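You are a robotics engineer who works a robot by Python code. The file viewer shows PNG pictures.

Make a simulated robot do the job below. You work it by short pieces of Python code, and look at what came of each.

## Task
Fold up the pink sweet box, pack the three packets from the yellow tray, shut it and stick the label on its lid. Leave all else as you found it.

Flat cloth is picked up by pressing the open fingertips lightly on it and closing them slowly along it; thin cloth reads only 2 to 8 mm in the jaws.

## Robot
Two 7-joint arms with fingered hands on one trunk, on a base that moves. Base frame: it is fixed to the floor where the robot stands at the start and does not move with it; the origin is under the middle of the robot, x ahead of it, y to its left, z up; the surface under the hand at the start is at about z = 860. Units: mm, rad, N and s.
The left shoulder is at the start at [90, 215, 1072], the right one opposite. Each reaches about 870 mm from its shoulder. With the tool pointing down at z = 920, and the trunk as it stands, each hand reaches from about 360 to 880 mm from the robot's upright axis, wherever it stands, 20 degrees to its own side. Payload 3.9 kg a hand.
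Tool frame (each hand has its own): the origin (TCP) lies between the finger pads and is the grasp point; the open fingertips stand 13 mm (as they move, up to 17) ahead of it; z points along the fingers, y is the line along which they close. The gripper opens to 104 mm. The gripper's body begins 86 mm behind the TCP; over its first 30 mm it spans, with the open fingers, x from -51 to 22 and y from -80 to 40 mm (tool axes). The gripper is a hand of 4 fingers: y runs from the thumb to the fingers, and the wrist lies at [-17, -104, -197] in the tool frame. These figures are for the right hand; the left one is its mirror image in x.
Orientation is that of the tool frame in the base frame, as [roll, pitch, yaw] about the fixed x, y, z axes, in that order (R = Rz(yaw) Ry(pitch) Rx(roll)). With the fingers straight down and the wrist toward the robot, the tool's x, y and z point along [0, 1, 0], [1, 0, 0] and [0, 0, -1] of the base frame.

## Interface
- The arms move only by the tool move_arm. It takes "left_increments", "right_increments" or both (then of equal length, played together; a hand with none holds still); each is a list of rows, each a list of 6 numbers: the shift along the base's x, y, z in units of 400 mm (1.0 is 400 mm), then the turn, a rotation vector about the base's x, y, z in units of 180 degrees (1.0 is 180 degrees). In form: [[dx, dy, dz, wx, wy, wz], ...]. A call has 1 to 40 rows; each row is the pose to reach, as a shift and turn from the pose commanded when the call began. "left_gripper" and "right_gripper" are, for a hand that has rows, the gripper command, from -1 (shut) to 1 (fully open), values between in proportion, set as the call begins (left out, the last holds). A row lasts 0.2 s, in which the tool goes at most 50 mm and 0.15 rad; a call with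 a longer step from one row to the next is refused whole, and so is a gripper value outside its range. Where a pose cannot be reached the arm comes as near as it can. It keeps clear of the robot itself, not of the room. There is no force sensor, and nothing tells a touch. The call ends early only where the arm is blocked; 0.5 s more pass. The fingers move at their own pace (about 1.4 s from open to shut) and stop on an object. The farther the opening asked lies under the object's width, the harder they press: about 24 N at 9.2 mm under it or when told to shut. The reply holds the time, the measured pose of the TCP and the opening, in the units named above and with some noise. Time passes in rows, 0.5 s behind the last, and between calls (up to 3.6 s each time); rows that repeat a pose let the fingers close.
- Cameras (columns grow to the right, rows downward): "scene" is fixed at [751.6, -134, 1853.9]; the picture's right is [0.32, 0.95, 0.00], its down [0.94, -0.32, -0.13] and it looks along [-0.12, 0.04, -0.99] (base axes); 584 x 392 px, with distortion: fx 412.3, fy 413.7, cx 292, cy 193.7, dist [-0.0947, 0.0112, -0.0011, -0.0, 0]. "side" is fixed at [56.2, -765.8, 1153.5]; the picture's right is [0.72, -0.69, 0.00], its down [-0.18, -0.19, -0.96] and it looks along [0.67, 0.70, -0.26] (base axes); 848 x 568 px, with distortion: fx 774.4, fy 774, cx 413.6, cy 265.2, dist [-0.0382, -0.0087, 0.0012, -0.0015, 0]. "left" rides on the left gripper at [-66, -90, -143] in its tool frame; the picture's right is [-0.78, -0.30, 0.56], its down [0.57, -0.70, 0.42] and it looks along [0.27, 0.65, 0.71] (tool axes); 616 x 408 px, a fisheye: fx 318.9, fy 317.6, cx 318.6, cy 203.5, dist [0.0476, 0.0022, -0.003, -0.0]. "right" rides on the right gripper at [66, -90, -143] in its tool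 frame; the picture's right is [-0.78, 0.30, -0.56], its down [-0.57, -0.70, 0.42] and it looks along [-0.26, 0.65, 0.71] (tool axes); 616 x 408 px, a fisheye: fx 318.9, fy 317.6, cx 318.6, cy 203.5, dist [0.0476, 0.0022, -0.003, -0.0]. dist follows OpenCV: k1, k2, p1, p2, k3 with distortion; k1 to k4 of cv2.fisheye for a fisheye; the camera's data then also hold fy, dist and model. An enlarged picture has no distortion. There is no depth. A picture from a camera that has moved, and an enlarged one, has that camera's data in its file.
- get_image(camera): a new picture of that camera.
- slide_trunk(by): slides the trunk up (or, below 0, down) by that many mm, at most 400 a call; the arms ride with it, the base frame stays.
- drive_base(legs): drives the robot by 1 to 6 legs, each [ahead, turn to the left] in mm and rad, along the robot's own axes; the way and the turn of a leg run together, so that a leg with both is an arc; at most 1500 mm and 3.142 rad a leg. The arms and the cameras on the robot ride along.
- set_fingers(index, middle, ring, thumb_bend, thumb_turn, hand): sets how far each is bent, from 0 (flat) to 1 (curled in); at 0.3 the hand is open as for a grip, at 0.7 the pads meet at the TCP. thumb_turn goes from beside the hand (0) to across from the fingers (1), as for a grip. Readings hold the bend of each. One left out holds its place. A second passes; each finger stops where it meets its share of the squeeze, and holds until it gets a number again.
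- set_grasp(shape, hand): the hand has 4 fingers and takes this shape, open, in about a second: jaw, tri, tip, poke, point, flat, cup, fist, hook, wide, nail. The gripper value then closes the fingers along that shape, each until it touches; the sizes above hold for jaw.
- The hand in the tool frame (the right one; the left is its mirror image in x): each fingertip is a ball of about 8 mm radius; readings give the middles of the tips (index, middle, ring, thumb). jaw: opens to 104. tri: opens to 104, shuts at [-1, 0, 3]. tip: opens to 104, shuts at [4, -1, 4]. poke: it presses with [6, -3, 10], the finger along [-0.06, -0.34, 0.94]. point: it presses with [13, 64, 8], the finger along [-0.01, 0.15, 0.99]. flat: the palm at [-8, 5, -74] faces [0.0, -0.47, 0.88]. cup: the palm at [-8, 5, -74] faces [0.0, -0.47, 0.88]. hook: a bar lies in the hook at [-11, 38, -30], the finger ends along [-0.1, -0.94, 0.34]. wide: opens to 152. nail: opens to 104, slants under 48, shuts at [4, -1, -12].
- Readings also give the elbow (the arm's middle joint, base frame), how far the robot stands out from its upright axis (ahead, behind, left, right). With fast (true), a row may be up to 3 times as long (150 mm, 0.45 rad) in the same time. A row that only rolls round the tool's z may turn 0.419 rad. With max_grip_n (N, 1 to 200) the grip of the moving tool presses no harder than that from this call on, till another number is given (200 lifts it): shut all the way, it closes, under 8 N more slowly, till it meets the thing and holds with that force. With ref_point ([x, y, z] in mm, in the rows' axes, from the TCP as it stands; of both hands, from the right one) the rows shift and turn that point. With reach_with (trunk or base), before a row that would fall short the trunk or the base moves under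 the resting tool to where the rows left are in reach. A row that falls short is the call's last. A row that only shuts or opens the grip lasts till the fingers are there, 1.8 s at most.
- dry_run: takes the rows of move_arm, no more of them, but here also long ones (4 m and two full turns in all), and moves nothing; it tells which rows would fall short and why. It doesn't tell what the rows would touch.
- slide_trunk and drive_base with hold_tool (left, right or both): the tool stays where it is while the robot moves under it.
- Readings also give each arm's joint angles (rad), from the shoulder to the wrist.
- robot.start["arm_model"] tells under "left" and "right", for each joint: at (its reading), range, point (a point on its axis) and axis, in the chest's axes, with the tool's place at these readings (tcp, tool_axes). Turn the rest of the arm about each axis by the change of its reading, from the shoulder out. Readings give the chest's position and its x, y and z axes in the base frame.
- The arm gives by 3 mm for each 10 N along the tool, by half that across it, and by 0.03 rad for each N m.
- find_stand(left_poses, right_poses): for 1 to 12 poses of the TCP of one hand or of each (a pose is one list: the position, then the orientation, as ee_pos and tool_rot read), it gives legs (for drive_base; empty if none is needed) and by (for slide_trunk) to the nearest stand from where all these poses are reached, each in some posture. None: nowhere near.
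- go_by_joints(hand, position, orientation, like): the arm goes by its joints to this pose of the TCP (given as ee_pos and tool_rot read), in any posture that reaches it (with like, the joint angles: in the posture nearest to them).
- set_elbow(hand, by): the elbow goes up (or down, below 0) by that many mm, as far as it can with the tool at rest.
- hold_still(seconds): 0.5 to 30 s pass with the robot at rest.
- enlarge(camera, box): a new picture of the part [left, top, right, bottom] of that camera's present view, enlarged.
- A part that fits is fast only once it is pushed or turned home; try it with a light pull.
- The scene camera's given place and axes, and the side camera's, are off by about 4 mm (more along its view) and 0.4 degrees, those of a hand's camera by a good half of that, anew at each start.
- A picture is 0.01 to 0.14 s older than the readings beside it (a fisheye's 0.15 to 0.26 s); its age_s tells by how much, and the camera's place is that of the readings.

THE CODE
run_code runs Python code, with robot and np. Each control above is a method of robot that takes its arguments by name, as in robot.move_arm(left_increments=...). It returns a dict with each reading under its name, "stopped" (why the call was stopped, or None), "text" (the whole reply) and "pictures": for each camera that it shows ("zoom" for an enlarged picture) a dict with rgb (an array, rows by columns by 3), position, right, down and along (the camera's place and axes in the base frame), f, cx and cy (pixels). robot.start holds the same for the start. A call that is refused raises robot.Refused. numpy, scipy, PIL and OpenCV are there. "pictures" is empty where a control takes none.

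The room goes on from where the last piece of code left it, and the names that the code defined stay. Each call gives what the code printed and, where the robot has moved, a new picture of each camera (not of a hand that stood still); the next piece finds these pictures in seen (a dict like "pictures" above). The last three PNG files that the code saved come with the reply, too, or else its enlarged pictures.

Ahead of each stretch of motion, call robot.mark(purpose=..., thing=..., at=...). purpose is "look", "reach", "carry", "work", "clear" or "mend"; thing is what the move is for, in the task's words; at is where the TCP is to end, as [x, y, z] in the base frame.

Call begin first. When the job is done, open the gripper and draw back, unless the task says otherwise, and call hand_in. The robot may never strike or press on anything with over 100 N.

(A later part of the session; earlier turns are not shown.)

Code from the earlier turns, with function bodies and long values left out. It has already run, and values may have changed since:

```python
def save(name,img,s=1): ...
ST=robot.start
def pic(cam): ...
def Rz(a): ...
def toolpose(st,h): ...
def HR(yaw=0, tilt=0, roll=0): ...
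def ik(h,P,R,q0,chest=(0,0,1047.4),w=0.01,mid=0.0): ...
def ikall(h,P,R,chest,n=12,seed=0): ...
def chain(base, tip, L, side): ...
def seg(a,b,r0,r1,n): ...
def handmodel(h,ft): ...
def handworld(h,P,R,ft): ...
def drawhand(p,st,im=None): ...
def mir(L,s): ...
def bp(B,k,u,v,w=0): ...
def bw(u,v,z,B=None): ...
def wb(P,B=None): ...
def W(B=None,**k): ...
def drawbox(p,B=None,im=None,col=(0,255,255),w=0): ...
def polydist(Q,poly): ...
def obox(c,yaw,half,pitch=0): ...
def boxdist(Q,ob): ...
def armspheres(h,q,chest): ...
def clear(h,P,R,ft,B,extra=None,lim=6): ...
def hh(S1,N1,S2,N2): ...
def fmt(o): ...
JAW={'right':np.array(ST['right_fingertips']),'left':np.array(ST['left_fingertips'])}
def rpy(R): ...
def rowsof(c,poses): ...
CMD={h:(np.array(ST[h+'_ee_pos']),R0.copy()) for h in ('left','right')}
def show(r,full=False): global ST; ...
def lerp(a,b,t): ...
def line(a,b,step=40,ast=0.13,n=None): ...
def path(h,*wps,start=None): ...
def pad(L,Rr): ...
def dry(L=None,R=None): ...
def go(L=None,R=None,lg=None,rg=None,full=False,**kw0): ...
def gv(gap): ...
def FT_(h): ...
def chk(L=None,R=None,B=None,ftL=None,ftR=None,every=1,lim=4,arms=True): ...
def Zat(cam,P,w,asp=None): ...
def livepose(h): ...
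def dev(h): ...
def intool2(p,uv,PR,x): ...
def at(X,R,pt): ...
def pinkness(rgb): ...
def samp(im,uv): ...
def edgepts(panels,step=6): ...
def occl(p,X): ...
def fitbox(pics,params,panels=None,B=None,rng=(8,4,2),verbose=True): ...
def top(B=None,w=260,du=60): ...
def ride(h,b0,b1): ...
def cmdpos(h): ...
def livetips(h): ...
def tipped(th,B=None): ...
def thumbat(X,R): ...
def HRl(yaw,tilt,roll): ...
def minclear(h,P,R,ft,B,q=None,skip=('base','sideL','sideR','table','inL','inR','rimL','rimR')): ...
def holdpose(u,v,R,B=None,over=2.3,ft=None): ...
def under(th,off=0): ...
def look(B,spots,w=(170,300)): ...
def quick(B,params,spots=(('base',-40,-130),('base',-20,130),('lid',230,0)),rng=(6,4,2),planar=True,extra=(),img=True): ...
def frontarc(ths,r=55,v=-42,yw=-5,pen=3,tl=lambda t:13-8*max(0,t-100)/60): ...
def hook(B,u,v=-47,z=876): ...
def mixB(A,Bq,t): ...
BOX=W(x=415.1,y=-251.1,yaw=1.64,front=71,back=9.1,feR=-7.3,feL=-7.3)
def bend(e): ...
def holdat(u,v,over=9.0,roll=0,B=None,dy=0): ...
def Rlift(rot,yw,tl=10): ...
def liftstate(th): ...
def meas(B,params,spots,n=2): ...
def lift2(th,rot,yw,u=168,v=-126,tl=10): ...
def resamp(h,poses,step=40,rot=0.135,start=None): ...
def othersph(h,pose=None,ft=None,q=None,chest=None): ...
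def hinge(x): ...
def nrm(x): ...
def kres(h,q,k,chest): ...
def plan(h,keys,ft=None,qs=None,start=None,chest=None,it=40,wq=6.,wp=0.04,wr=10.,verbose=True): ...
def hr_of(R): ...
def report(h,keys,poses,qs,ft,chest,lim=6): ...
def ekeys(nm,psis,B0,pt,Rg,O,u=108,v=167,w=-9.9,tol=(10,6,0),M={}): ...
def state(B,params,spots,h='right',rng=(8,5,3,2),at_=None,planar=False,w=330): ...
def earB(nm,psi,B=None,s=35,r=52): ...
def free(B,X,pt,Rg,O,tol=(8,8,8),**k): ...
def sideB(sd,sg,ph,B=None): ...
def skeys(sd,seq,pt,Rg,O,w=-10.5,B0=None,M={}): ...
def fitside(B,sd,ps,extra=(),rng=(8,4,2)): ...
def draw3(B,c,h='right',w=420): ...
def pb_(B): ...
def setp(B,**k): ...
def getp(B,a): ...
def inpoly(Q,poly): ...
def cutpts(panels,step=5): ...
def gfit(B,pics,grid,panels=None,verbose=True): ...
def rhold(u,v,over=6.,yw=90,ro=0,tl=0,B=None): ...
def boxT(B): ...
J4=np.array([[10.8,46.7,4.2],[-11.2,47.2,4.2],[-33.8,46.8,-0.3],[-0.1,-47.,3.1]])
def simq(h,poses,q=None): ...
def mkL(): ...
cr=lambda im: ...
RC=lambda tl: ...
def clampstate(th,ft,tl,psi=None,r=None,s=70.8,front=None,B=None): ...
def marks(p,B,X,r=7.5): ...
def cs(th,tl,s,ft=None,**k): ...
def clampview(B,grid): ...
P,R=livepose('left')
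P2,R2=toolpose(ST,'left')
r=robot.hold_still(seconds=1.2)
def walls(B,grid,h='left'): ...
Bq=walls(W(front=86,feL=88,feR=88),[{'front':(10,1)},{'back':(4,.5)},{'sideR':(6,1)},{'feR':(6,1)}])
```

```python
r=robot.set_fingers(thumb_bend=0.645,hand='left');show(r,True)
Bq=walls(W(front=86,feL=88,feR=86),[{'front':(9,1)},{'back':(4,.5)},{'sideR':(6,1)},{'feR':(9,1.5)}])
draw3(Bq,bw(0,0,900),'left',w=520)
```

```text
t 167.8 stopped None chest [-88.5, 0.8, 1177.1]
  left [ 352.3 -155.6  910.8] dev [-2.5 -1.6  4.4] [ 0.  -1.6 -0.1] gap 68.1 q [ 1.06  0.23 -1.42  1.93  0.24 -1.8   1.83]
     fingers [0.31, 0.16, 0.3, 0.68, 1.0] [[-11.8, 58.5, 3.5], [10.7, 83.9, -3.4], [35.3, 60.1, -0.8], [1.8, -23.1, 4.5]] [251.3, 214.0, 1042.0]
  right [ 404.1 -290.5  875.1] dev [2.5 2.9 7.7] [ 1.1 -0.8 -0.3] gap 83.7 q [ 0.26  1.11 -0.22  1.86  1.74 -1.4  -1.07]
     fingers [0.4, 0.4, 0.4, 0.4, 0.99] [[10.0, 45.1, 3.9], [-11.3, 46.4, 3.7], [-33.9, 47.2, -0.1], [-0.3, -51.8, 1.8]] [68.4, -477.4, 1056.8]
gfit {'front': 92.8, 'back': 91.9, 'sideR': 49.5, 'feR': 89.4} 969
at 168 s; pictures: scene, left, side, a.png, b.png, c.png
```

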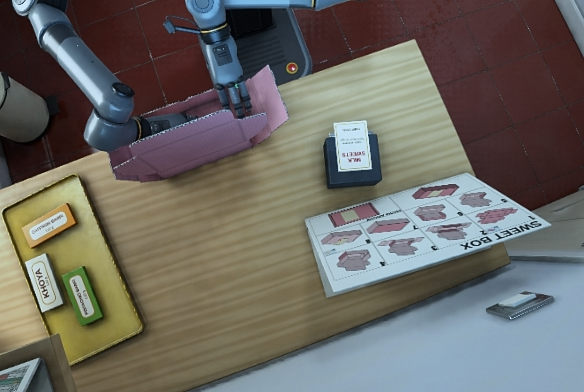

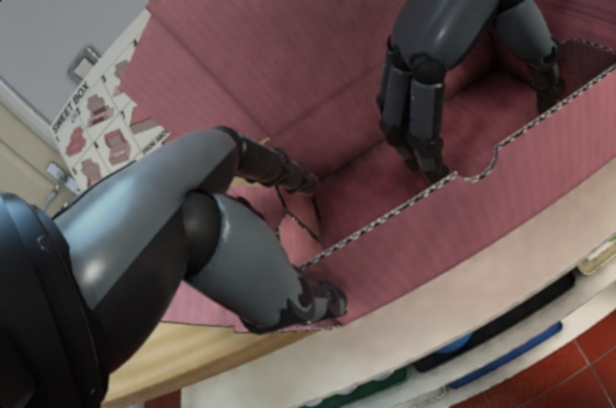

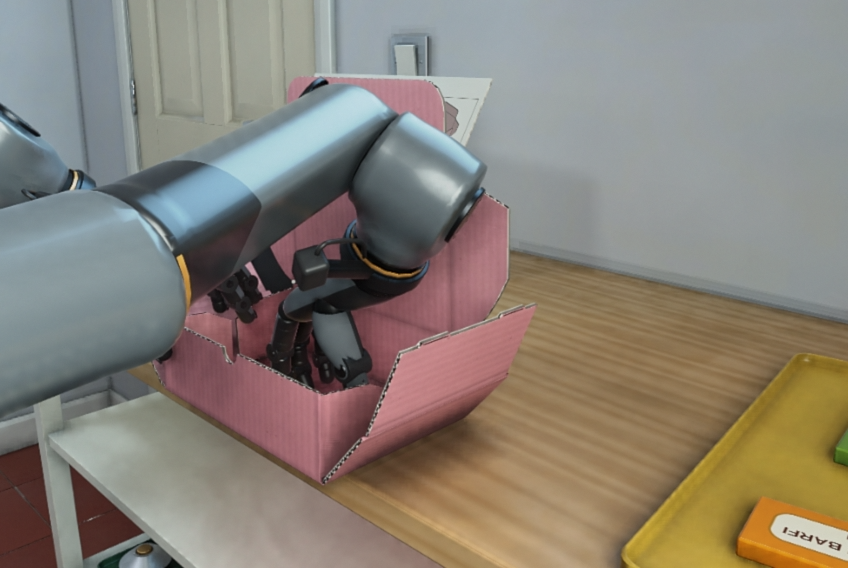

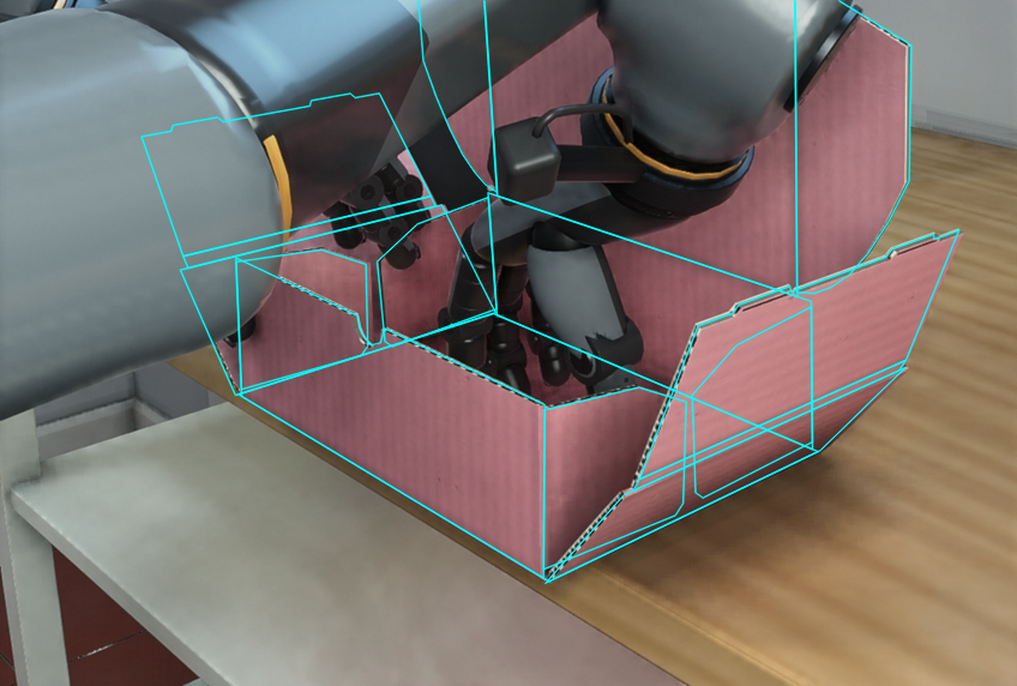

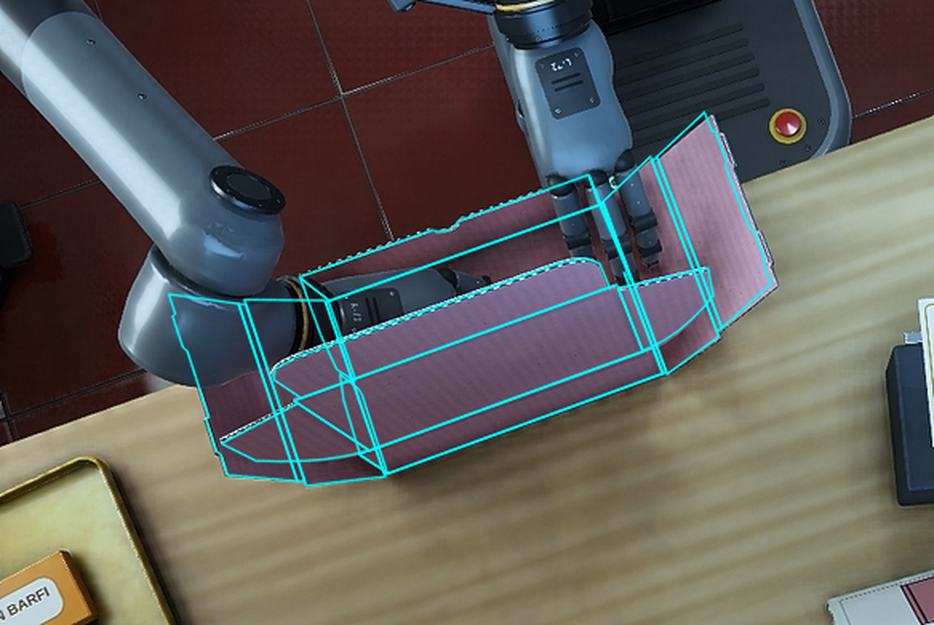

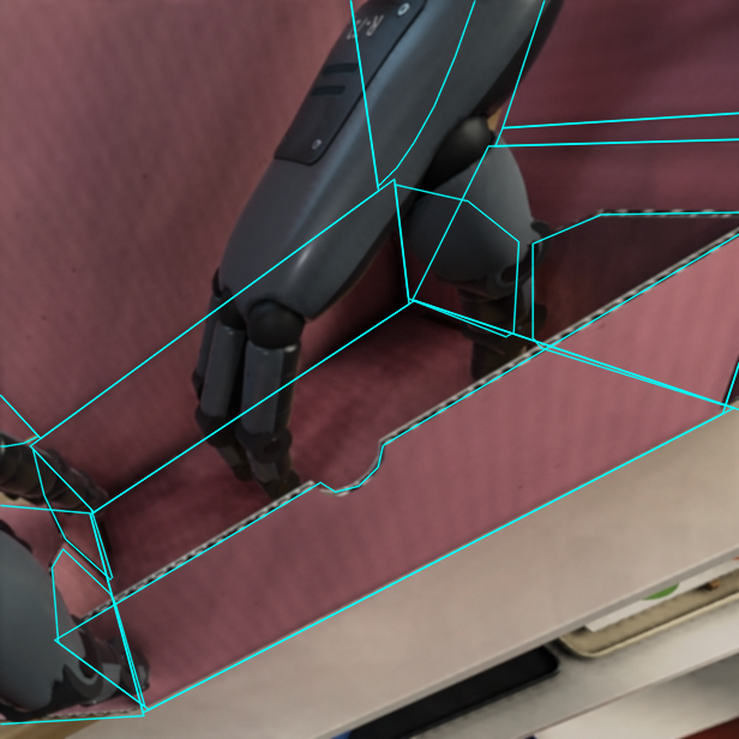

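```python
BOX.update(front=92,back=92,feL=90,feR=90,beL=90,beR=90,sideL=46.5)
def jaw(h,gap):
    f=gap/104;o=JAW[h];sg=1 if h=='right' else -1
    s=np.array([[7*sg,8,4],[-11*sg,8,4],[-30*sg,8,0],[0,-9,3.]]);t=s+(o-s)*f;t[:,2]+=4*f*(1-f)*1.0;return t
def rollB(sd,sg,ph,B=None): return W(B,**{'side'+sd:sg,'rim'+sd:ph/2,'in'+sd:ph/2})
def rollkeys(h,sd,seq,O,u=0,B0=None):
    sv=1 if sd=='L' else -1;ks=[]
    for sg,ph,r,gap,hh_,tl,yw in seq:
        B=rollB(sd,sg,ph,B0);ft=jaw(h,gap);n=(u+10,sv*(191.5+r),-9.3 if ph>70 else -11);Rg=HR(-sv*yw+B['yaw'],tl)
        t=[('in'+sd,ft[1],n,(8,3,0))]
        if hh_: t.append(('side'+sd,ft[3],(u,sv*(116.5+hh_),-9.9),(10,4,0)))
        ks.append(dict(B=B,ft=ft,touch=t,M={'in'+sd:-.5,'side'+sd:-.5,'rim'+sd:2,'base':5,'fe'+sd:-1,'be'+sd:-1},O=O,R=Rg,wR=4.,guess=at(bp(B,'in'+sd,*n),Rg,ft[1]),n=f'{sg},{ph},g{gap}'))
    return ks
OL=othersph('left',toolpose(ST,'left'))
SEQ=[(49.5,18,55,60,0,45,75),(62,18,52,60,0,47,77),(76,19,50,60,0,49,80),(88,24,48,60,0,51,83),(89,42,46,60,0,52,86),(88,62,45,60,45,50,88),(88,82,45,60,38,42,90),(88,100,46,60,31,35,90),
     (88,116,45,50,31,25,90),(88,130,44,42,31,16,90),(88,145,43,32,30,7,90),(89,160,42,21,29,1,90),(90,180,41,9,28,0,90)]
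keys=rollkeys('right','R',SEQ,OL)
pR,qR,c=plan('right',keys,start=False,it=50)
```

```text
cost 37.2
0 49.5,18,g60 [ 418. -476.  942.] [ 94.  43. -27.]  inR[   8. -250.  -11.] | index/inR:-2 middle/inR:-1 indextip/inR:1 middletip/inR:2  q [ 0.3  1.1  0.1  0.9  2.5 -1.8 -1.9]
1 62,18,g60 [ 418. -450.  951.] [ 92.  44. -20.]  inR[  10. -243.  -11.] | indextip/inR:-1 index/inR:-0 middle/inR:0 middletip/inR:2  q [ 0.3  1.1  0.1  1.   2.4 -1.8 -1.8]
2 76,19,g60 [ 417. -420.  959.] [ 92.  45. -14.]  inR[  10. -241.  -11.] | indextip/inR:-1 index/inR:1 middletip/inR:2 middle/inR:3  q [ 0.3  1.1  0.1  1.1  2.4 -1.8 -1.7]
3 88,24,g60 [ 417. -390.  958.] [ 91.  47. -10.]  inR[  10. -239.  -11.] | indextip/inR:-1 middletip/inR:2 index/inR:3 middle/inR:5  q [ 0.3  1.   0.1  1.1  2.4 -1.8 -1.6]
4 89,42,g60 [ 416. -372.  951.] [90. 49. -7.]  inR[  10. -237.  -11.] | indextip/inR:-1 middletip/inR:2 index/inR:4  q [ 0.3  1.   0.1  1.1  2.4 -1.8 -1.5]
5 88,62,g60 [ 416. -357.  942.] [89. 51. -6.]  inR[  11. -239.  -11.] sideR[  -1. -166.  -10.] | indextip/inR:-0 thumbtip/sideR:0 middletip/inR:2 thumbtip/feR:5 index/inR:5 thumbtip/beR:5 thumb/sideR:6  q [ 0.3  0.9  0.1  1.2  2.4 -1.8 -1.5]
6 88,82,g60 [ 416. -353.  929.] [89. 44. -3.]  inR[  11. -237.   -9.] sideR[  -2. -155.  -10.] | indextip/inR:-1 thumbtip/sideR:0 middletip/inR:0 ringtip/inR:4 index/inR:4 thumbtip/feR:5 thumb/sideR:5 thumbtip/beR:5 middle/inR:6  q [ 0.3  0.9  0.1  1.2  2.3 -1.8 -1.5]
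7 88,100,g60 [ 416. -350.  917.] [91. 37. -2.]  inR[  11. -239.   -9.] sideR[  -1. -148.  -10.] | indextip/inR:-1 thumbtip/sideR:0 middletip/inR:0 ringtip/inR:3 index/inR:4 thumbtip/feR:4 thumb/sideR:5 thumbtip/beR:5 middle/inR:6  q [ 0.3  0.9  0.1  1.3  2.2 -1.8 -1.5]
8 88,116,g50 [ 416. -351.  912.] [92. 29. -1.]  inR[  10. -236.   -9.] sideR[  -0. -148.  -10.] | indextip/inR:-0 thumbtip/sideR:0 middletip/inR:0 ringtip/inR:2 thumb/sideR:4 index/inR:4 thumbtip/feR:5 thumbtip/beR:5 middle/inR:6  q [ 0.3  0.9  0.1  1.3  2.1 -1.8 -1.4]
9 88,130,g42 [ 416. -353.  906.] [92. 22. -1.]  inR[  10. -236.   -9.] sideR[   0. -147.  -10.] | indextip/inR:-0 thumbtip/sideR:0 middletip/inR:0 ringtip/inR:2 thumb/sideR:4 index/inR:4 thumbtip/beR:5 thumbtip/feR:5 middle/inR:6  q [ 0.3  1.   0.   1.4  2.  -1.8 -1.4]
10 88,145,g32 [ 416. -356.  902.] [93. 16. -0.]  inR[  10. -234.   -9.] sideR[   0. -147.  -10.] | indextip/inR:-0 thumbtip/sideR:-0 middletip/inR:0 ringtip/inR:2 index/inR:4 thumb/sideR:4 thumbtip/beR:5 thumbtip/feR:5 middle/inR:5  q [ 0.3  1.  -0.   1.5  1.9 -1.8 -1.4]
11 89,160,g21 [ 416. -360.  899.] [94. 10.  0.]  inR[   9. -230.   -9.] sideR[   0. -148.  -10.] | indextip/inR:-1 thumbtip/sideR:-0 middletip/inR:0 ringtip/inR:1 index/inR:3 thumb/sideR:3 thumbtip/beR:4 thumbtip/feR:4 middle/inR:5 ring/inR:6  q [ 0.4  1.  -0.   1.5  1.9 -1.8 -1.4]
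12 90,180,g9 [ 417. -365.  893.] [92. 10.  1.]  inR[  10. -230.   -9.] sideR[  -0. -143.  -10.] | ringtip/inR:-0 thumbtip/sideR:0 indextip/inR:0 middletip/inR:0 index/inR:2 ring/inR:3 ringtip/beR:3 indextip/feR:3 middle/inR:4 thumbtip/feR:4 middletip/beR:4 thumbtip/beR:4 thumb/sideR:4 index/feR:5 ring/beR:6  q [ 0.3  1.  -0.   1.5  1.8 -1.7 -1.3]
at 168 s; pictures: none, as the robot has not moved
```

```python
J60=jaw('right',60);P0,R0_=CMD['right']
up=[(P0+[0,0,22],R0_),(P0+[-3,2,62],R0_),(P0+[-4,0,100],HR(87,5,-3)),(P0+[-4,-25,132],HR(88,14,-6))]
pu=resamp('right',up,28)
chk(None,pu,lim=8,ftR=J4)
qs=simq('right',pu)[-1][:7]
Rg=HR(92,40,-22)
kT=[free(BOX,bw(8,-130,1022),J60[1],HR(90,24,-12),OL,(10,20,8),ft=J60),free(BOX,bw(8,-185,1012),J60[1],HR(91,32,-18),OL,(10,10,6),ft=J60),free(BOX,bw(8,-213,990),J60[1],Rg,OL,(8,5,6),ft=J60),
    dict(B=BOX,ft=J60,touch=[('inR',J60[1],(10,-248,-18),(6,2,1))],M={'inR':3},O=OL,guess=at(bp(BOX,'inR',10,-248,-18),Rg,J60[1]))]
keys=kT+rollkeys('right','R',SEQ,OL)
pR,qR,c=plan('right',keys,start=qs,it=50)
pa=resamp('right',pR[:4],26,start=pu[-1]);pb=resamp('right',pR[4:],16,start=pR[3])
print(simq('right',pu+pa+pb).round(2)[::3]);dry(None,pu+pa+pb)
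```

```text
0  |L middletip/beL:-8 middle/beL:-5 thumbtip/front:-4 thumb/front:-1 thumbtip/feL:5 thumb/feL:6 |R  
1  |L middletip/beL:-8 middle/beL:-5 thumbtip/front:-4 thumb/front:-1 thumbtip/feL:5 thumb/feL:6 |R  
2  |L middletip/beL:-8 middle/beL:-5 thumbtip/front:-4 thumb/front:-1 thumbtip/feL:5 thumb/feL:6 |R  
3  |L middletip/beL:-8 middle/beL:-5 thumbtip/front:-4 thumb/front:-1 thumbtip/feL:5 thumb/feL:6 |R  
4  |L middletip/beL:-8 middle/beL:-5 thumbtip/front:-4 thumb/front:-1 thumbtip/feL:5 thumb/feL:6 |R  
5  |L middletip/beL:-8 middle/beL:-5 thumbtip/front:-4 thumb/front:-1 thumbtip/feL:5 thumb/feL:6 |R  
q end [ 1.05  0.23 -1.41  1.92  0.26 -1.78  1.81] [ 0.19  1.17  0.15  1.85  2.06 -1.54 -1.13]
cost 83.0
0  [ 411. -414. 1011.] [85. 19. -9.]  None[ 425. -378. 1020.] |   q [ 0.2  1.2  0.2  1.5  2.1 -1.6 -1.3]
1  [ 412. -468.  998.] [ 84.  24. -12.]  None[ 427. -434. 1011.] |   q [ 0.2  1.2  0.2  1.3  2.2 -1.7 -1.5]
2  [ 413. -494.  973.] [ 85.  29. -16.]  None[ 428. -461.  990.] |   q [ 0.3  1.2  0.2  1.1  2.2 -1.7 -1.7]
3  [ 416. -487.  945.] [ 88.  34. -19.]  inR[   9. -250.  -19.] | index/inR:3 middle/inR:4  q [ 0.3  1.1  0.2  1.   2.3 -1.8 -1.8]
4 49.5,18,g60 [ 417. -478.  944.] [ 93.  40. -24.]  inR[   8. -250.  -11.] | index/inR:-3 middle/inR:-1 indextip/inR:1 middletip/inR:2  q [ 0.3  1.1  0.1  0.9  2.4 -1.8 -1.9]
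5 62,18,g60 [ 418. -451.  952.] [ 91.  42. -18.]  inR[  10. -243.  -11.] | indextip/inR:-1 middle/inR:-0 index/inR:-0 middletip/inR:2  q [ 0.3  1.1  0.1  1.   2.4 -1.8 -1.7]
6 76,19,g60 [ 417. -420.  959.] [ 92.  44. -14.]  inR[  10. -241.  -11.] | indextip/inR:-1 index/inR:1 middletip/inR:2 middle/inR:3  q [ 0.3  1.1  0.1  1.1  2.4 -1.8 -1.6]
7 88,24,g60 [ 417. -390.  958.] [ 92.  47. -10.]  inR[  10. -239.  -11.] | indextip/inR:-1 middletip/inR:2 index/inR:3 middle/inR:5  q [ 0.3  1.   0.1  1.1  2.4 -1.8 -1.6]
8 89,42,g60 [ 416. -372.  951.] [91. 49. -8.]  inR[  10. -237.  -11.] | indextip/inR:-1 middletip/inR:2 index/inR:4  q [ 0.3  1.   0.1  1.1  2.4 -1.8 -1.5]
9 88,62,g60 [ 416. -357.  942.] [90. 51. -6.]  inR[  11. -239.  -11.] sideR[  -1. -166.  -10.] | indextip/inR:-0 thumbtip/sideR:0 middletip/inR:2 thumbtip/feR:5 index/inR:5 thumbtip/beR:5 thumb/sideR:6  q [ 0.3  0.9  0.1  1.1  2.4 -1.8 -1.5]
10 88,82,g60 [ 416. -353.  929.] [90. 44. -3.]  inR[  11. -237.   -9.] sideR[  -1. -155.  -10.] | indextip/inR:-1 thumbtip/sideR:0 middletip/inR:0 ringtip/inR:4 index/inR:5 thumbtip/feR:5 thumbtip/beR:5 thumb/sideR:5 middle/inR:6  q [ 0.3  0.9  0.1  1.2  2.3 -1.8 -1.5]
11 88,100,g60 [ 416. -350.  917.] [91. 37. -2.]  inR[  11. -239.   -9.] sideR[  -1. -148.  -10.] | indextip/inR:-0 thumbtip/sideR:0 middletip/inR:0 ringtip/inR:2 index/inR:4 thumbtip/feR:5 thumb/sideR:5 thumbtip/beR:5 middle/inR:6  q [ 0.3  0.9  0.1  1.3  2.2 -1.8 -1.5]
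12 88,116,g50 [ 416. -351.  912.] [92. 29. -1.]  inR[  10. -236.   -9.] sideR[  -0. -148.  -10.] | indextip/inR:-0 thumbtip/sideR:0 middletip/inR:0 ringtip/inR:2 thumb/sideR:4 index/inR:4 thumbtip/feR:5 thumbtip/beR:5 middle/inR:6  q [ 0.3  0.9  0.   1.3  2.1 -1.8 -1.4]
13 88,130,g42 [ 416. -353.  906.] [92. 22. -0.]  inR[  10. -236.   -9.] sideR[   0. -147.  -10.] | indextip/inR:-0 thumbtip/sideR:0 middletip/inR:0 ringtip/inR:2 thumb/sideR:4 index/inR:4 thumbtip/beR:5 thumbtip/feR:5 middle/inR:6  q [ 0.4  1.   0.   1.4  2.  -1.8 -1.4]
14 88,145,g32 [ 417. -356.  902.] [93. 16.  1.]  inR[  10. -234.   -9.] sideR[   0. -147.  -10.] | indextip/inR:-0 thumbtip/sideR:0 middletip/inR:0 ringtip/inR:2 index/inR:4 thumb/sideR:4 thumbtip/beR:5 thumbtip/feR:5 middle/inR:5  q [ 0.4  1.  -0.   1.4  1.9 -1.8 -1.4]
15 89,160,g21 [ 417. -360.  899.] [94. 11.  1.]  inR[   9. -230.   -9.] sideR[   0. -148.  -10.] | indextip/inR:-1 thumbtip/sideR:-0 middletip/inR:0 ringtip/inR:1 index/inR:3 thumb/sideR:3 thumbtip/beR:4 thumbtip/feR:4 middle/inR:5 ring/inR:5  q [ 0.4  1.  -0.1  1.5  1.9 -1.8 -1.4]
16 90,180,g9 [ 417. -365.  893.] [92. 10.  2.]  inR[  10. -230.   -9.] sideR[  -0. -143.  -10.] | ringtip/inR:-0 indextip/inR:0 thumbtip/sideR:0 middletip/inR:0 index/inR:2 ring/inR:2 ringtip/beR:3 indextip/feR:3 middle/inR:3 thumbtip/feR:4 middletip/beR:4 thumbtip/beR:4 thumb/sideR:4 index/feR:5 ring/beR:6  q [ 0.4  1.  -0.1  1.5  1.8 -1.7 -1.3]
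[[ 0.27  1.14 -0.21  1.88  1.76 -1.43 -1.04  0.  ]
 [ 0.26  1.19 -0.04  1.93  1.9  -1.48 -1.01  0.01]
 [ 0.18  1.17  0.19  1.78  2.07 -1.57 -1.17  0.  ]
 [ 0.2   1.18  0.26  1.55  2.11 -1.66 -1.31  0.01]
 [ 0.24  1.13  0.3   1.25  2.12 -1.76 -1.53  0.01]
 [ 0.33  0.99  0.33  0.95  2.18 -1.89 -1.78  0.01]
 [ 0.33  0.96  0.28  1.07  2.23 -1.88 -1.61  0.  ]
 [ 0.32  0.91  0.24  1.15  2.28 -1.86 -1.5   0.  ]
 [ 0.33  0.88  0.15  1.2   2.23 -1.83 -1.46  0.  ]
 [ 0.36  0.97  0.    1.39  2.   -1.77 -1.41  0.  ]]
DRY ['every row is in reach']
at 168 s; pictures: scene, side
```

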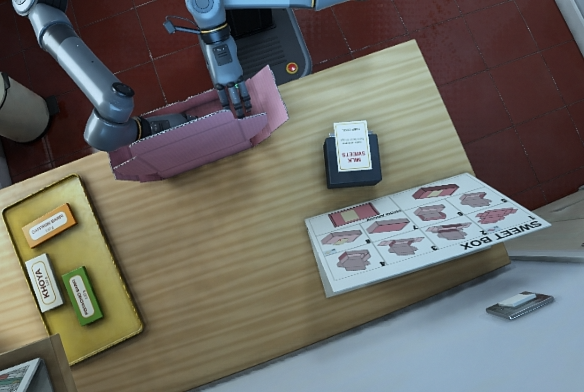

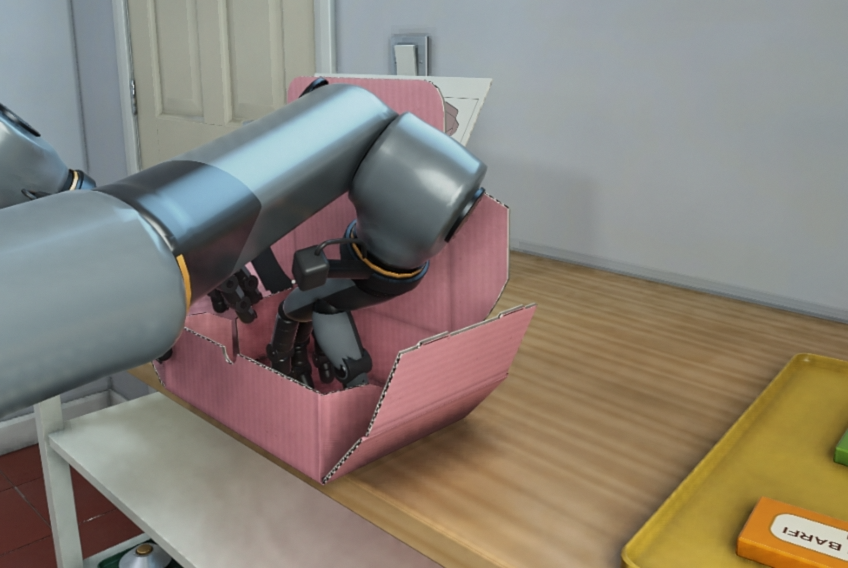

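```python
import inspect
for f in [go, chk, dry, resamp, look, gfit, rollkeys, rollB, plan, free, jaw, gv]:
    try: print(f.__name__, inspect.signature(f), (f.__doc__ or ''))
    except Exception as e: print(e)
print(BOX)
print(SEQ)
for i,p in enumerate(pR): print(i, fmt(p) if callable(fmt) else p)
print(len(pu), len(pa))
```

```text
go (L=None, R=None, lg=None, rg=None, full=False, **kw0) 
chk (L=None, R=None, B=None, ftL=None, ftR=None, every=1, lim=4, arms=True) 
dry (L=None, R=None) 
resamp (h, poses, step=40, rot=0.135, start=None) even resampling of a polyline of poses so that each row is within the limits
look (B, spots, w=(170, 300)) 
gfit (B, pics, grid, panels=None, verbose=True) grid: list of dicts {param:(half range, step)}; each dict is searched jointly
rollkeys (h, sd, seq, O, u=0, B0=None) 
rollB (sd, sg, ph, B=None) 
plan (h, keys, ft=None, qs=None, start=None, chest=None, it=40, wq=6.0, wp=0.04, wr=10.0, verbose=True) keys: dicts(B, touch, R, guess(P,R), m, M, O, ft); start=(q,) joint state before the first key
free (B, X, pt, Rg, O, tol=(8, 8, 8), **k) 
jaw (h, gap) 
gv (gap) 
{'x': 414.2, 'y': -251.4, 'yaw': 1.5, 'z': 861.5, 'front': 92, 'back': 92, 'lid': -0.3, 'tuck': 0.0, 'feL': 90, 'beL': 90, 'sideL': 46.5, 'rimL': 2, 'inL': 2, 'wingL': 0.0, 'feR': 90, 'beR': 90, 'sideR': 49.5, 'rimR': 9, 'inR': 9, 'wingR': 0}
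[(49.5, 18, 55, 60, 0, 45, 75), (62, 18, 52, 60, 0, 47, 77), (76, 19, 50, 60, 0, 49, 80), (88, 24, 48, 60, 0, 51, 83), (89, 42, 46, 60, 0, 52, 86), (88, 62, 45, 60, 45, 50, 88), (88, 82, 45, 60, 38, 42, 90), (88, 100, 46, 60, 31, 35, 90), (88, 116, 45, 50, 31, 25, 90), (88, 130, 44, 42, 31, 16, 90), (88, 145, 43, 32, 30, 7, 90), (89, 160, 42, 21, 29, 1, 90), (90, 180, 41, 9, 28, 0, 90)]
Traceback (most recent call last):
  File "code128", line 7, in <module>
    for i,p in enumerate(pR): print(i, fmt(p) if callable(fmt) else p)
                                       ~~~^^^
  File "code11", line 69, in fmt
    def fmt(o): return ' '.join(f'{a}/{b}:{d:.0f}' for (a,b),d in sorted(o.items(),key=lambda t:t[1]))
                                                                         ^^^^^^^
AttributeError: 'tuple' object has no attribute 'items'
at 168 s; pictures: none, as the robot has not moved
```

```python
def pp(p): return np.round(p[0],1).tolist(), np.round(hr_of(p[1]),1).tolist()
try:
    for i,p in enumerate(pR): print(i, pp(p))
    print('pu',[pp(p) for p in pu]); print('pa',[pp(p) for p in pa])
except Exception as e:
    print(e, type(pR[0]), pR[0])
print(CMD)
print(gv(60), gv(9))
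im=robot.get_image(camera='scene'); im2=robot.get_image(camera='side')
from PIL import Image
Image.fromarray(im['pictures']['scene']['rgb']).save('a.png'); Image.fromarray(im2['pictures']['side']['rgb']).save('b.png')
```

```text
0 ([410.6, -413.7, 1011.0], [85.0, 19.0, -9.0])
1 ([412.0, -468.0, 997.8], [84.0, 24.0, -12.0])
2 ([412.8, -493.8, 972.7], [85.0, 29.0, -16.0])
3 ([416.1, -486.8, 944.9], [88.0, 34.0, -19.0])
4 ([416.9, -477.6, 943.6], [93.0, 40.0, -24.0])
5 ([417.6, -450.8, 952.3], [91.0, 42.0, -18.0])
6 ([417.1, -420.3, 959.4], [92.0, 44.0, -14.0])
7 ([416.6, -389.7, 958.1], [92.0, 47.0, -10.0])
8 ([415.7, -372.3, 951.0], [91.0, 49.0, -8.0])
9 ([416.1, -357.4, 941.7], [90.0, 51.0, -6.0])
10 ([416.0, -353.3, 928.6], [90.0, 44.0, -3.0])
11 ([416.1, -349.8, 917.5], [91.0, 37.0, -2.0])
12 ([416.3, -351.2, 911.5], [92.0, 29.0, -1.0])
13 ([416.4, -352.7, 906.2], [92.0, 22.0, -0.0])
14 ([416.6, -356.0, 901.8], [93.0, 16.0, 1.0])
15 ([416.5, -359.8, 899.3], [94.0, 11.0, 1.0])
16 ([416.9, -365.2, 893.4], [92.0, 10.0, 2.0])
pu [([401.5, -293.3, 890.9], [86.0, -0.0, 0.0]), ([399.8, -292.2, 914.3], [86.0, -0.0, 0.0]), ([398.4, -291.9, 937.7], [86.0, 1.0, -1.0]), ([397.8, -293.1, 961.1], [87.0, 4.0, -2.0]), ([397.6, -304.0, 981.0], [87.0, 9.0, -4.0]), ([397.6, -318.4, 999.4], [88.0, 14.0, -6.0])]
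pa [([400.9, -342.2, 1002.3], [87.0, 15.0, -7.0]), ([404.1, -366.0, 1005.2], [86.0, 16.0, -8.0]), ([407.3, -389.8, 1008.1], [86.0, 17.0, -8.0]), ([410.6, -413.5, 1010.9], [85.0, 19.0, -9.0]), ([411.2, -437.0, 1005.3], [85.0, 21.0, -11.0]), ([411.8, -460.5, 999.6], [84.0, 23.0, -12.0]), ([412.4, -479.8, 986.3], [84.0, 26.0, -14.0]), ([413.4, -492.7, 968.2], [85.0, 30.0, -16.0]), ([416.1, -486.8, 944.9], [88.0, 34.0, -19.0])]
{'left': (array([ 354.835, -153.998,  906.421]), array([[-0.043,  0.989,  0.142],
       [ 0.997,  0.052, -0.062],
       [-0.069,  0.139, -0.988]])), 'right': (array([ 401.647, -293.417,  867.45 ]), array([[-0.998,  0.064,  0.   ],
       [ 0.064,  0.998,  0.   ],
       [ 0.   ,  0.   , -1.   ]]))}
0.15384615384615374 -0.8269230769230769
at 168 s; pictures: a.png, b.png
```

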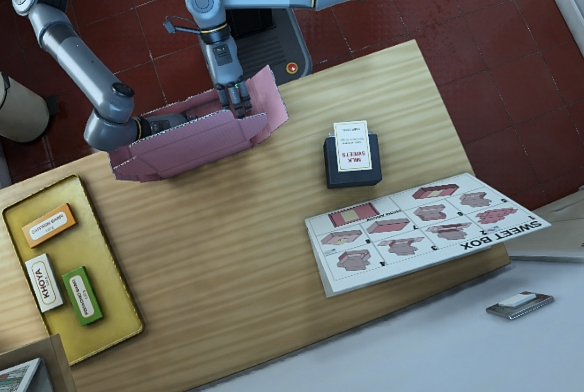

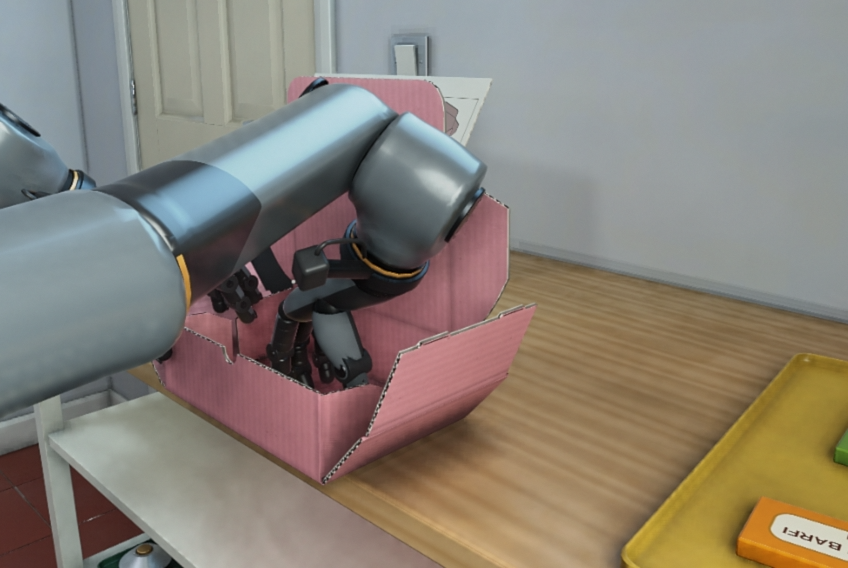

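```python
robot.mark(purpose='reach', thing='right side panel of the sweet box', at=[416,-487,945])
r=go(R=pu)
show(r) if r is not None else None
```

```text
t 170.1 stopped None chest [-87.1, -0.2, 1177.0]
  left [ 353.9 -155.1  911. ] dev [-0.9 -1.1  4.6] [ 0.  -1.5 -0.1] gap 66.2 q [ 1.06  0.23 -1.42  1.93  0.24 -1.8   1.82]
  right [ 397.6 -320.7  999.6] dev [-0.  -2.3  0.2] [ 0.  -0.4  0. ] gap 83.7 q [ 0.18  1.17  0.16  1.85  2.06 -1.53 -1.13]
  TXT ["right joints allow a turn about the tool's z of: [3.665, -2.269]"]
t 170.1 stopped None chest [-87.1, -0.2, 1177.0]
  left [ 353.9 -155.1  911. ] dev [-0.9 -1.1  4.6] [ 0.  -1.5 -0.1] gap 66.2 q [ 1.06  0.23 -1.42  1.93  0.24 -1.8   1.82]
  right [ 397.6 -320.7  999.6] dev [-0.  -2.3  0.2] [ 0.  -0.4  0. ] gap 83.7 q [ 0.18  1.17  0.16  1.85  2.06 -1.53 -1.13]
  TXT ["right joints allow a turn about the tool's z of: [3.665, -2.269]"]
at 170 s; pictures: scene, right, side
```

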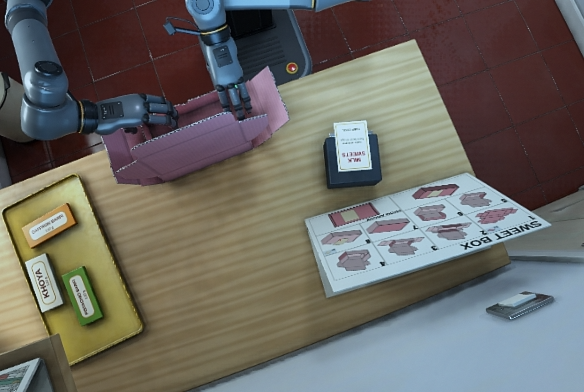

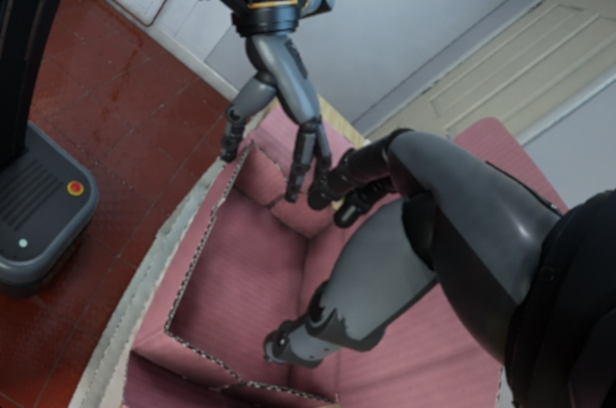

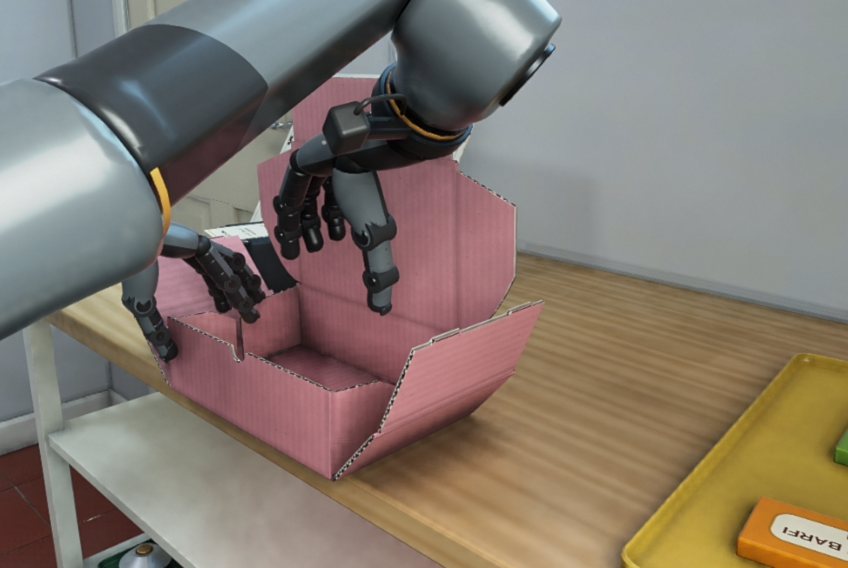

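```python
import types
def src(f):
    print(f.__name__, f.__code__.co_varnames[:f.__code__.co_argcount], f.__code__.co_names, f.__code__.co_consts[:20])
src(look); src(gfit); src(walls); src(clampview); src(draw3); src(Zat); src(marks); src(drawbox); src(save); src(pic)
```

```text
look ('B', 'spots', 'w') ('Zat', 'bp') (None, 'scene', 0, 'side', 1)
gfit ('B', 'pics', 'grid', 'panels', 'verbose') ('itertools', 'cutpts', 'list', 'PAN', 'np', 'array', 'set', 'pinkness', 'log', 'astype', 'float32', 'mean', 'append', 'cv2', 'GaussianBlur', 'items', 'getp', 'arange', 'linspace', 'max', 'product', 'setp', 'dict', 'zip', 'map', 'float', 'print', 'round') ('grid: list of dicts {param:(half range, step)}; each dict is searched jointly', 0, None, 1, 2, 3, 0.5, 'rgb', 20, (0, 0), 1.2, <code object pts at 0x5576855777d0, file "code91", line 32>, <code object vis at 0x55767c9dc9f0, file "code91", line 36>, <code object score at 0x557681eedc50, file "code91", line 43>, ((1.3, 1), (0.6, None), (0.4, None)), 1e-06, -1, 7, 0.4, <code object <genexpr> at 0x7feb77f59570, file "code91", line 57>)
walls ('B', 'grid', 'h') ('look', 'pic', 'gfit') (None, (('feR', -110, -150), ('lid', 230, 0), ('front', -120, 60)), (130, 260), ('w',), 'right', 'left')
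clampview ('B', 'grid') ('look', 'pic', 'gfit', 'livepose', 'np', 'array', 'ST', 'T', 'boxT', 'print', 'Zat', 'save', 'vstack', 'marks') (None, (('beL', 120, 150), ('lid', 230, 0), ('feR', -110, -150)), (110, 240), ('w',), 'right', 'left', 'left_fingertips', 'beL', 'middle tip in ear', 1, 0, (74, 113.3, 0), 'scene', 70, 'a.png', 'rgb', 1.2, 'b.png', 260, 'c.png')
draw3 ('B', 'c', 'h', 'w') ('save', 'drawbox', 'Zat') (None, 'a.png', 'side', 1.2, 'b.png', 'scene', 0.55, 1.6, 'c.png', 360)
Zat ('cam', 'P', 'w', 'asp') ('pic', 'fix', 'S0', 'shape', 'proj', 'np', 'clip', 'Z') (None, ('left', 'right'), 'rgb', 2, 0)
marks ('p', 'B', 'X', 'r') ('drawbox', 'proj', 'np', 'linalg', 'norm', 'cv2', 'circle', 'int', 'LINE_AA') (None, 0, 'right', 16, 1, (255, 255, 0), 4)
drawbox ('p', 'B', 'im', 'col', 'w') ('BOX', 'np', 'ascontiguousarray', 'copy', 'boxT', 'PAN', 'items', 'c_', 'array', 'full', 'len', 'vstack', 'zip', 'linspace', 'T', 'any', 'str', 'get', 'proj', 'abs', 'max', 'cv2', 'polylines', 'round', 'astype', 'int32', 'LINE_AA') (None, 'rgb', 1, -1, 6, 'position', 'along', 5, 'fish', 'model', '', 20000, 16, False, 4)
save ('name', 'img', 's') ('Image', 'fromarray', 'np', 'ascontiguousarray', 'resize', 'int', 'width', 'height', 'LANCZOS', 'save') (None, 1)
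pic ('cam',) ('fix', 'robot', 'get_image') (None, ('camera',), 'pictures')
at 170 s; pictures: none, as the robot has not moved
```

```python
B=dict(BOX)
pics=[Zat('scene',bw(B,0,0,50) if False else np.array([430,-260,930.]),230), Zat('side',np.array([420,-330,930.]),420), pic('right')]
B1=gfit(B,pics,[{'x':(10,2),'y':(8,2),'yaw':(5,1)},{'back':(8,2),'front':(8,2)},{'sideR':(6,2),'phiR':(10,2)},{'sideL':(6,2)}])
print(B1)
save('a.png',drawbox(pics[0],B1)); save('b.png',drawbox(pics[1],B1)); save('c.png',drawbox(pics[2],B1),1.5)
```

```text
gfit {'x': 420.9, 'y': -252.1, 'yaw': 2.2, 'back': 92.9, 'front': 93.5, 'sideR': 49.9, 'phiR': 16.9, 'sideL': 45.2} 830
{'x': 420.8666666666667, 'y': -252.06666666666666, 'yaw': 2.1666666666666665, 'z': 861.5, 'front': 93.46666666666667, 'back': 92.93333333333334, 'lid': -0.3, 'tuck': 0.0, 'feL': 90, 'beL': 90, 'sideL': 45.166666666666664, 'rimL': 2, 'inL': 2, 'wingL': 0.0, 'feR': 90, 'beR': 90, 'sideR': 49.9, 'rimR': 8.466666666666667, 'inR': 8.466666666666667, 'wingR': 0}
at 170 s; pictures: a.png, b.png, c.png
```

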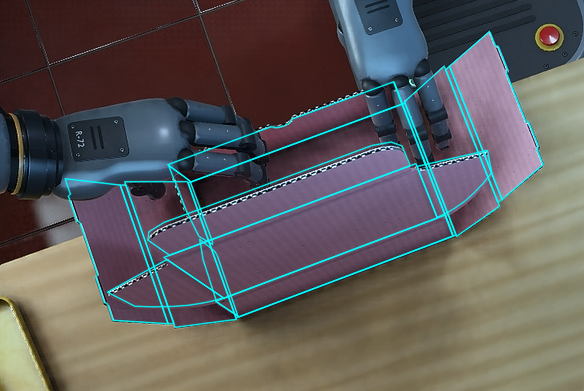

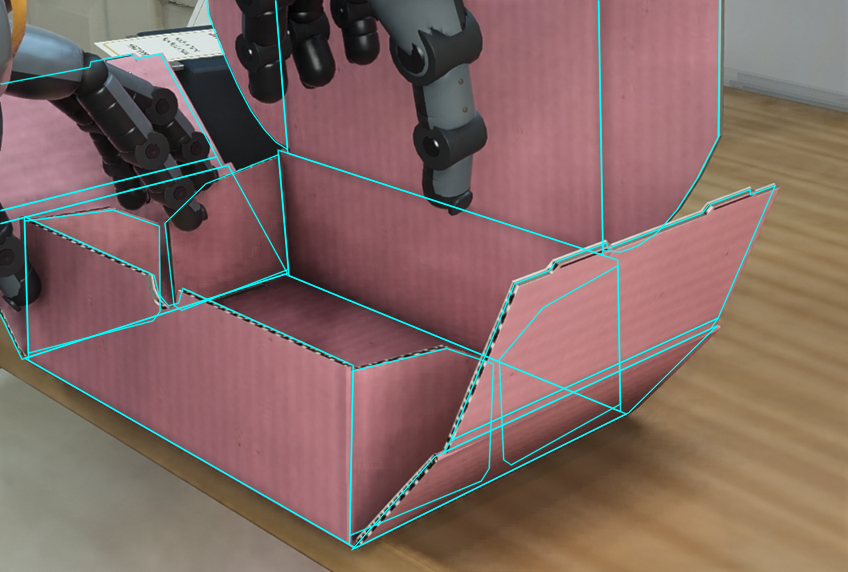

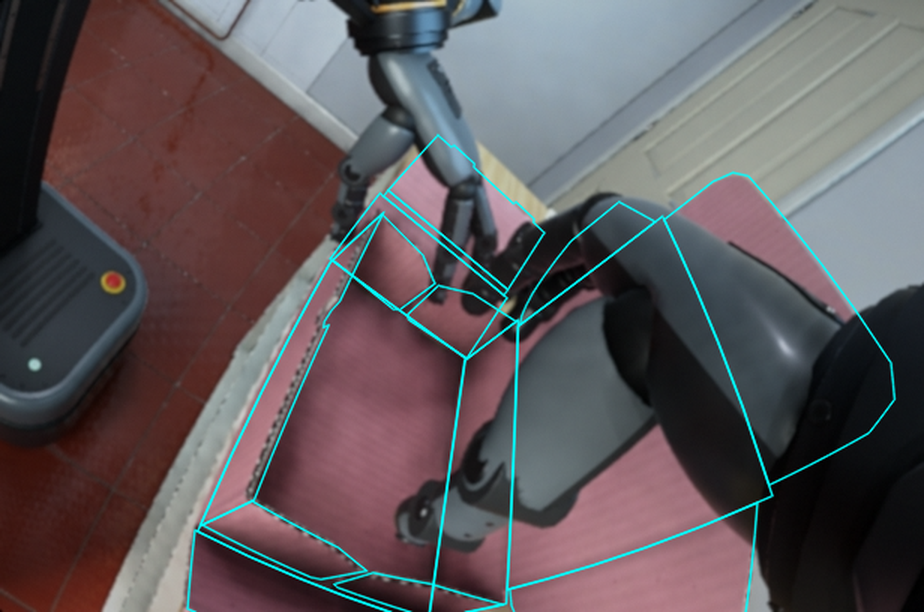

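```python
Bold=dict(BOX)
BOX.update({k:round(B1[k],1) for k in ['x','y','yaw','sideR','sideL','rimR','inR']})
def reframe(poses,B0,B1):
    R=Rz(B1['yaw']-B0['yaw'])
    o0=np.array([B0['x'],B0['y'],0]); o1=np.array([B1['x'],B1['y'],0])
    return [(o1+R@(p-o0),R@r) for p,r in poses]
print(Rz(90).round(2))
pR2=reframe(pR,Bold,BOX)
pa2=resamp('right',pR2[:4],step=30)
for p in pa2: print(pp(p))
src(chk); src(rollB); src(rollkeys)
print(jaw('right',60))
try:
    print(chk(R=pa2,B=BOX,ftR=jaw('right',60)))
except Exception as e: print('err',e)
pl=pic('left')
save('a.png',drawbox(pl,BOX),1.5)
z=Zat('side',bp(BOX,'beL',20,113) if False else np.array([430,-140,915.]),120); save('b.png',z['rgb'])
```

```text
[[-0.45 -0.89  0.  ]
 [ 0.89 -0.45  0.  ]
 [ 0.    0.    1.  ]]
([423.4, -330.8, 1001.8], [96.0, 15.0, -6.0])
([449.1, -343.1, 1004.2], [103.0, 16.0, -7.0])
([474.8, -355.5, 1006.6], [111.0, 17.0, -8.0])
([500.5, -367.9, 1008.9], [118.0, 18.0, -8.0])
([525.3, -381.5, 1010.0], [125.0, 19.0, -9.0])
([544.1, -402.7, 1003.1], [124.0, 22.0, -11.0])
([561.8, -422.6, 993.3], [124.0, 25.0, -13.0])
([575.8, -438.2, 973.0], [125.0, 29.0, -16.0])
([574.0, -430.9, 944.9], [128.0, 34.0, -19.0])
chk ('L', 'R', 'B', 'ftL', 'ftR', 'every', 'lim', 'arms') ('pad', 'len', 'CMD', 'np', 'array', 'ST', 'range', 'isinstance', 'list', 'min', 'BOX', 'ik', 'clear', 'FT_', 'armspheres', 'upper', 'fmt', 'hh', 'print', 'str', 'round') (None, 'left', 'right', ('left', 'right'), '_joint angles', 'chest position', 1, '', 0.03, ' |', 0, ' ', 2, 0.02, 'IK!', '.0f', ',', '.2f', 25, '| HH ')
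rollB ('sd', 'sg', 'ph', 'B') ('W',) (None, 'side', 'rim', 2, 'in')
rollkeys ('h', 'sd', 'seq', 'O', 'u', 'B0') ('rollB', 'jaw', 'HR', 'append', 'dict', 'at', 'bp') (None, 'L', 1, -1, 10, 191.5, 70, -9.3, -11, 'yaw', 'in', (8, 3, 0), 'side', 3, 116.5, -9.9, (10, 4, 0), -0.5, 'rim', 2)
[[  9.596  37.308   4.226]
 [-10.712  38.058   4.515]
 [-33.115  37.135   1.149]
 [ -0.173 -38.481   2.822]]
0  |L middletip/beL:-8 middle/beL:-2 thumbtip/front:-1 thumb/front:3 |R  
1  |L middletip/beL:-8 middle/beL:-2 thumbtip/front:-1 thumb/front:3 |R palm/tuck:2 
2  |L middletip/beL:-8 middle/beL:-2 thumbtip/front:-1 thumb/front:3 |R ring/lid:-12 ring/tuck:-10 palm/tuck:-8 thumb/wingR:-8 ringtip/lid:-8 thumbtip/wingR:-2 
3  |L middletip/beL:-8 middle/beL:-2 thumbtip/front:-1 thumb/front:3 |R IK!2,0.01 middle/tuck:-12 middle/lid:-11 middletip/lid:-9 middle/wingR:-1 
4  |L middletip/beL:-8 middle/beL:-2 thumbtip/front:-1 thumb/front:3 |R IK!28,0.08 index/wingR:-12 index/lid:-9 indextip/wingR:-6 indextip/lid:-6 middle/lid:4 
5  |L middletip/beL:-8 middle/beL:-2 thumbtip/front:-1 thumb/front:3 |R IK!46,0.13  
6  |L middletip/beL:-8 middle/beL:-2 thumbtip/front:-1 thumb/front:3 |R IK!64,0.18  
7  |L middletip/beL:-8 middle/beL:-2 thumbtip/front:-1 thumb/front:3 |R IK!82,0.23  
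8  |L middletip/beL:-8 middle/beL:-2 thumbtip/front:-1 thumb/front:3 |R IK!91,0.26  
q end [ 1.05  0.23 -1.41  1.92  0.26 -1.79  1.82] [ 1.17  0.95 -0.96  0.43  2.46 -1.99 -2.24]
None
at 170 s; pictures: a.png, b.png
```

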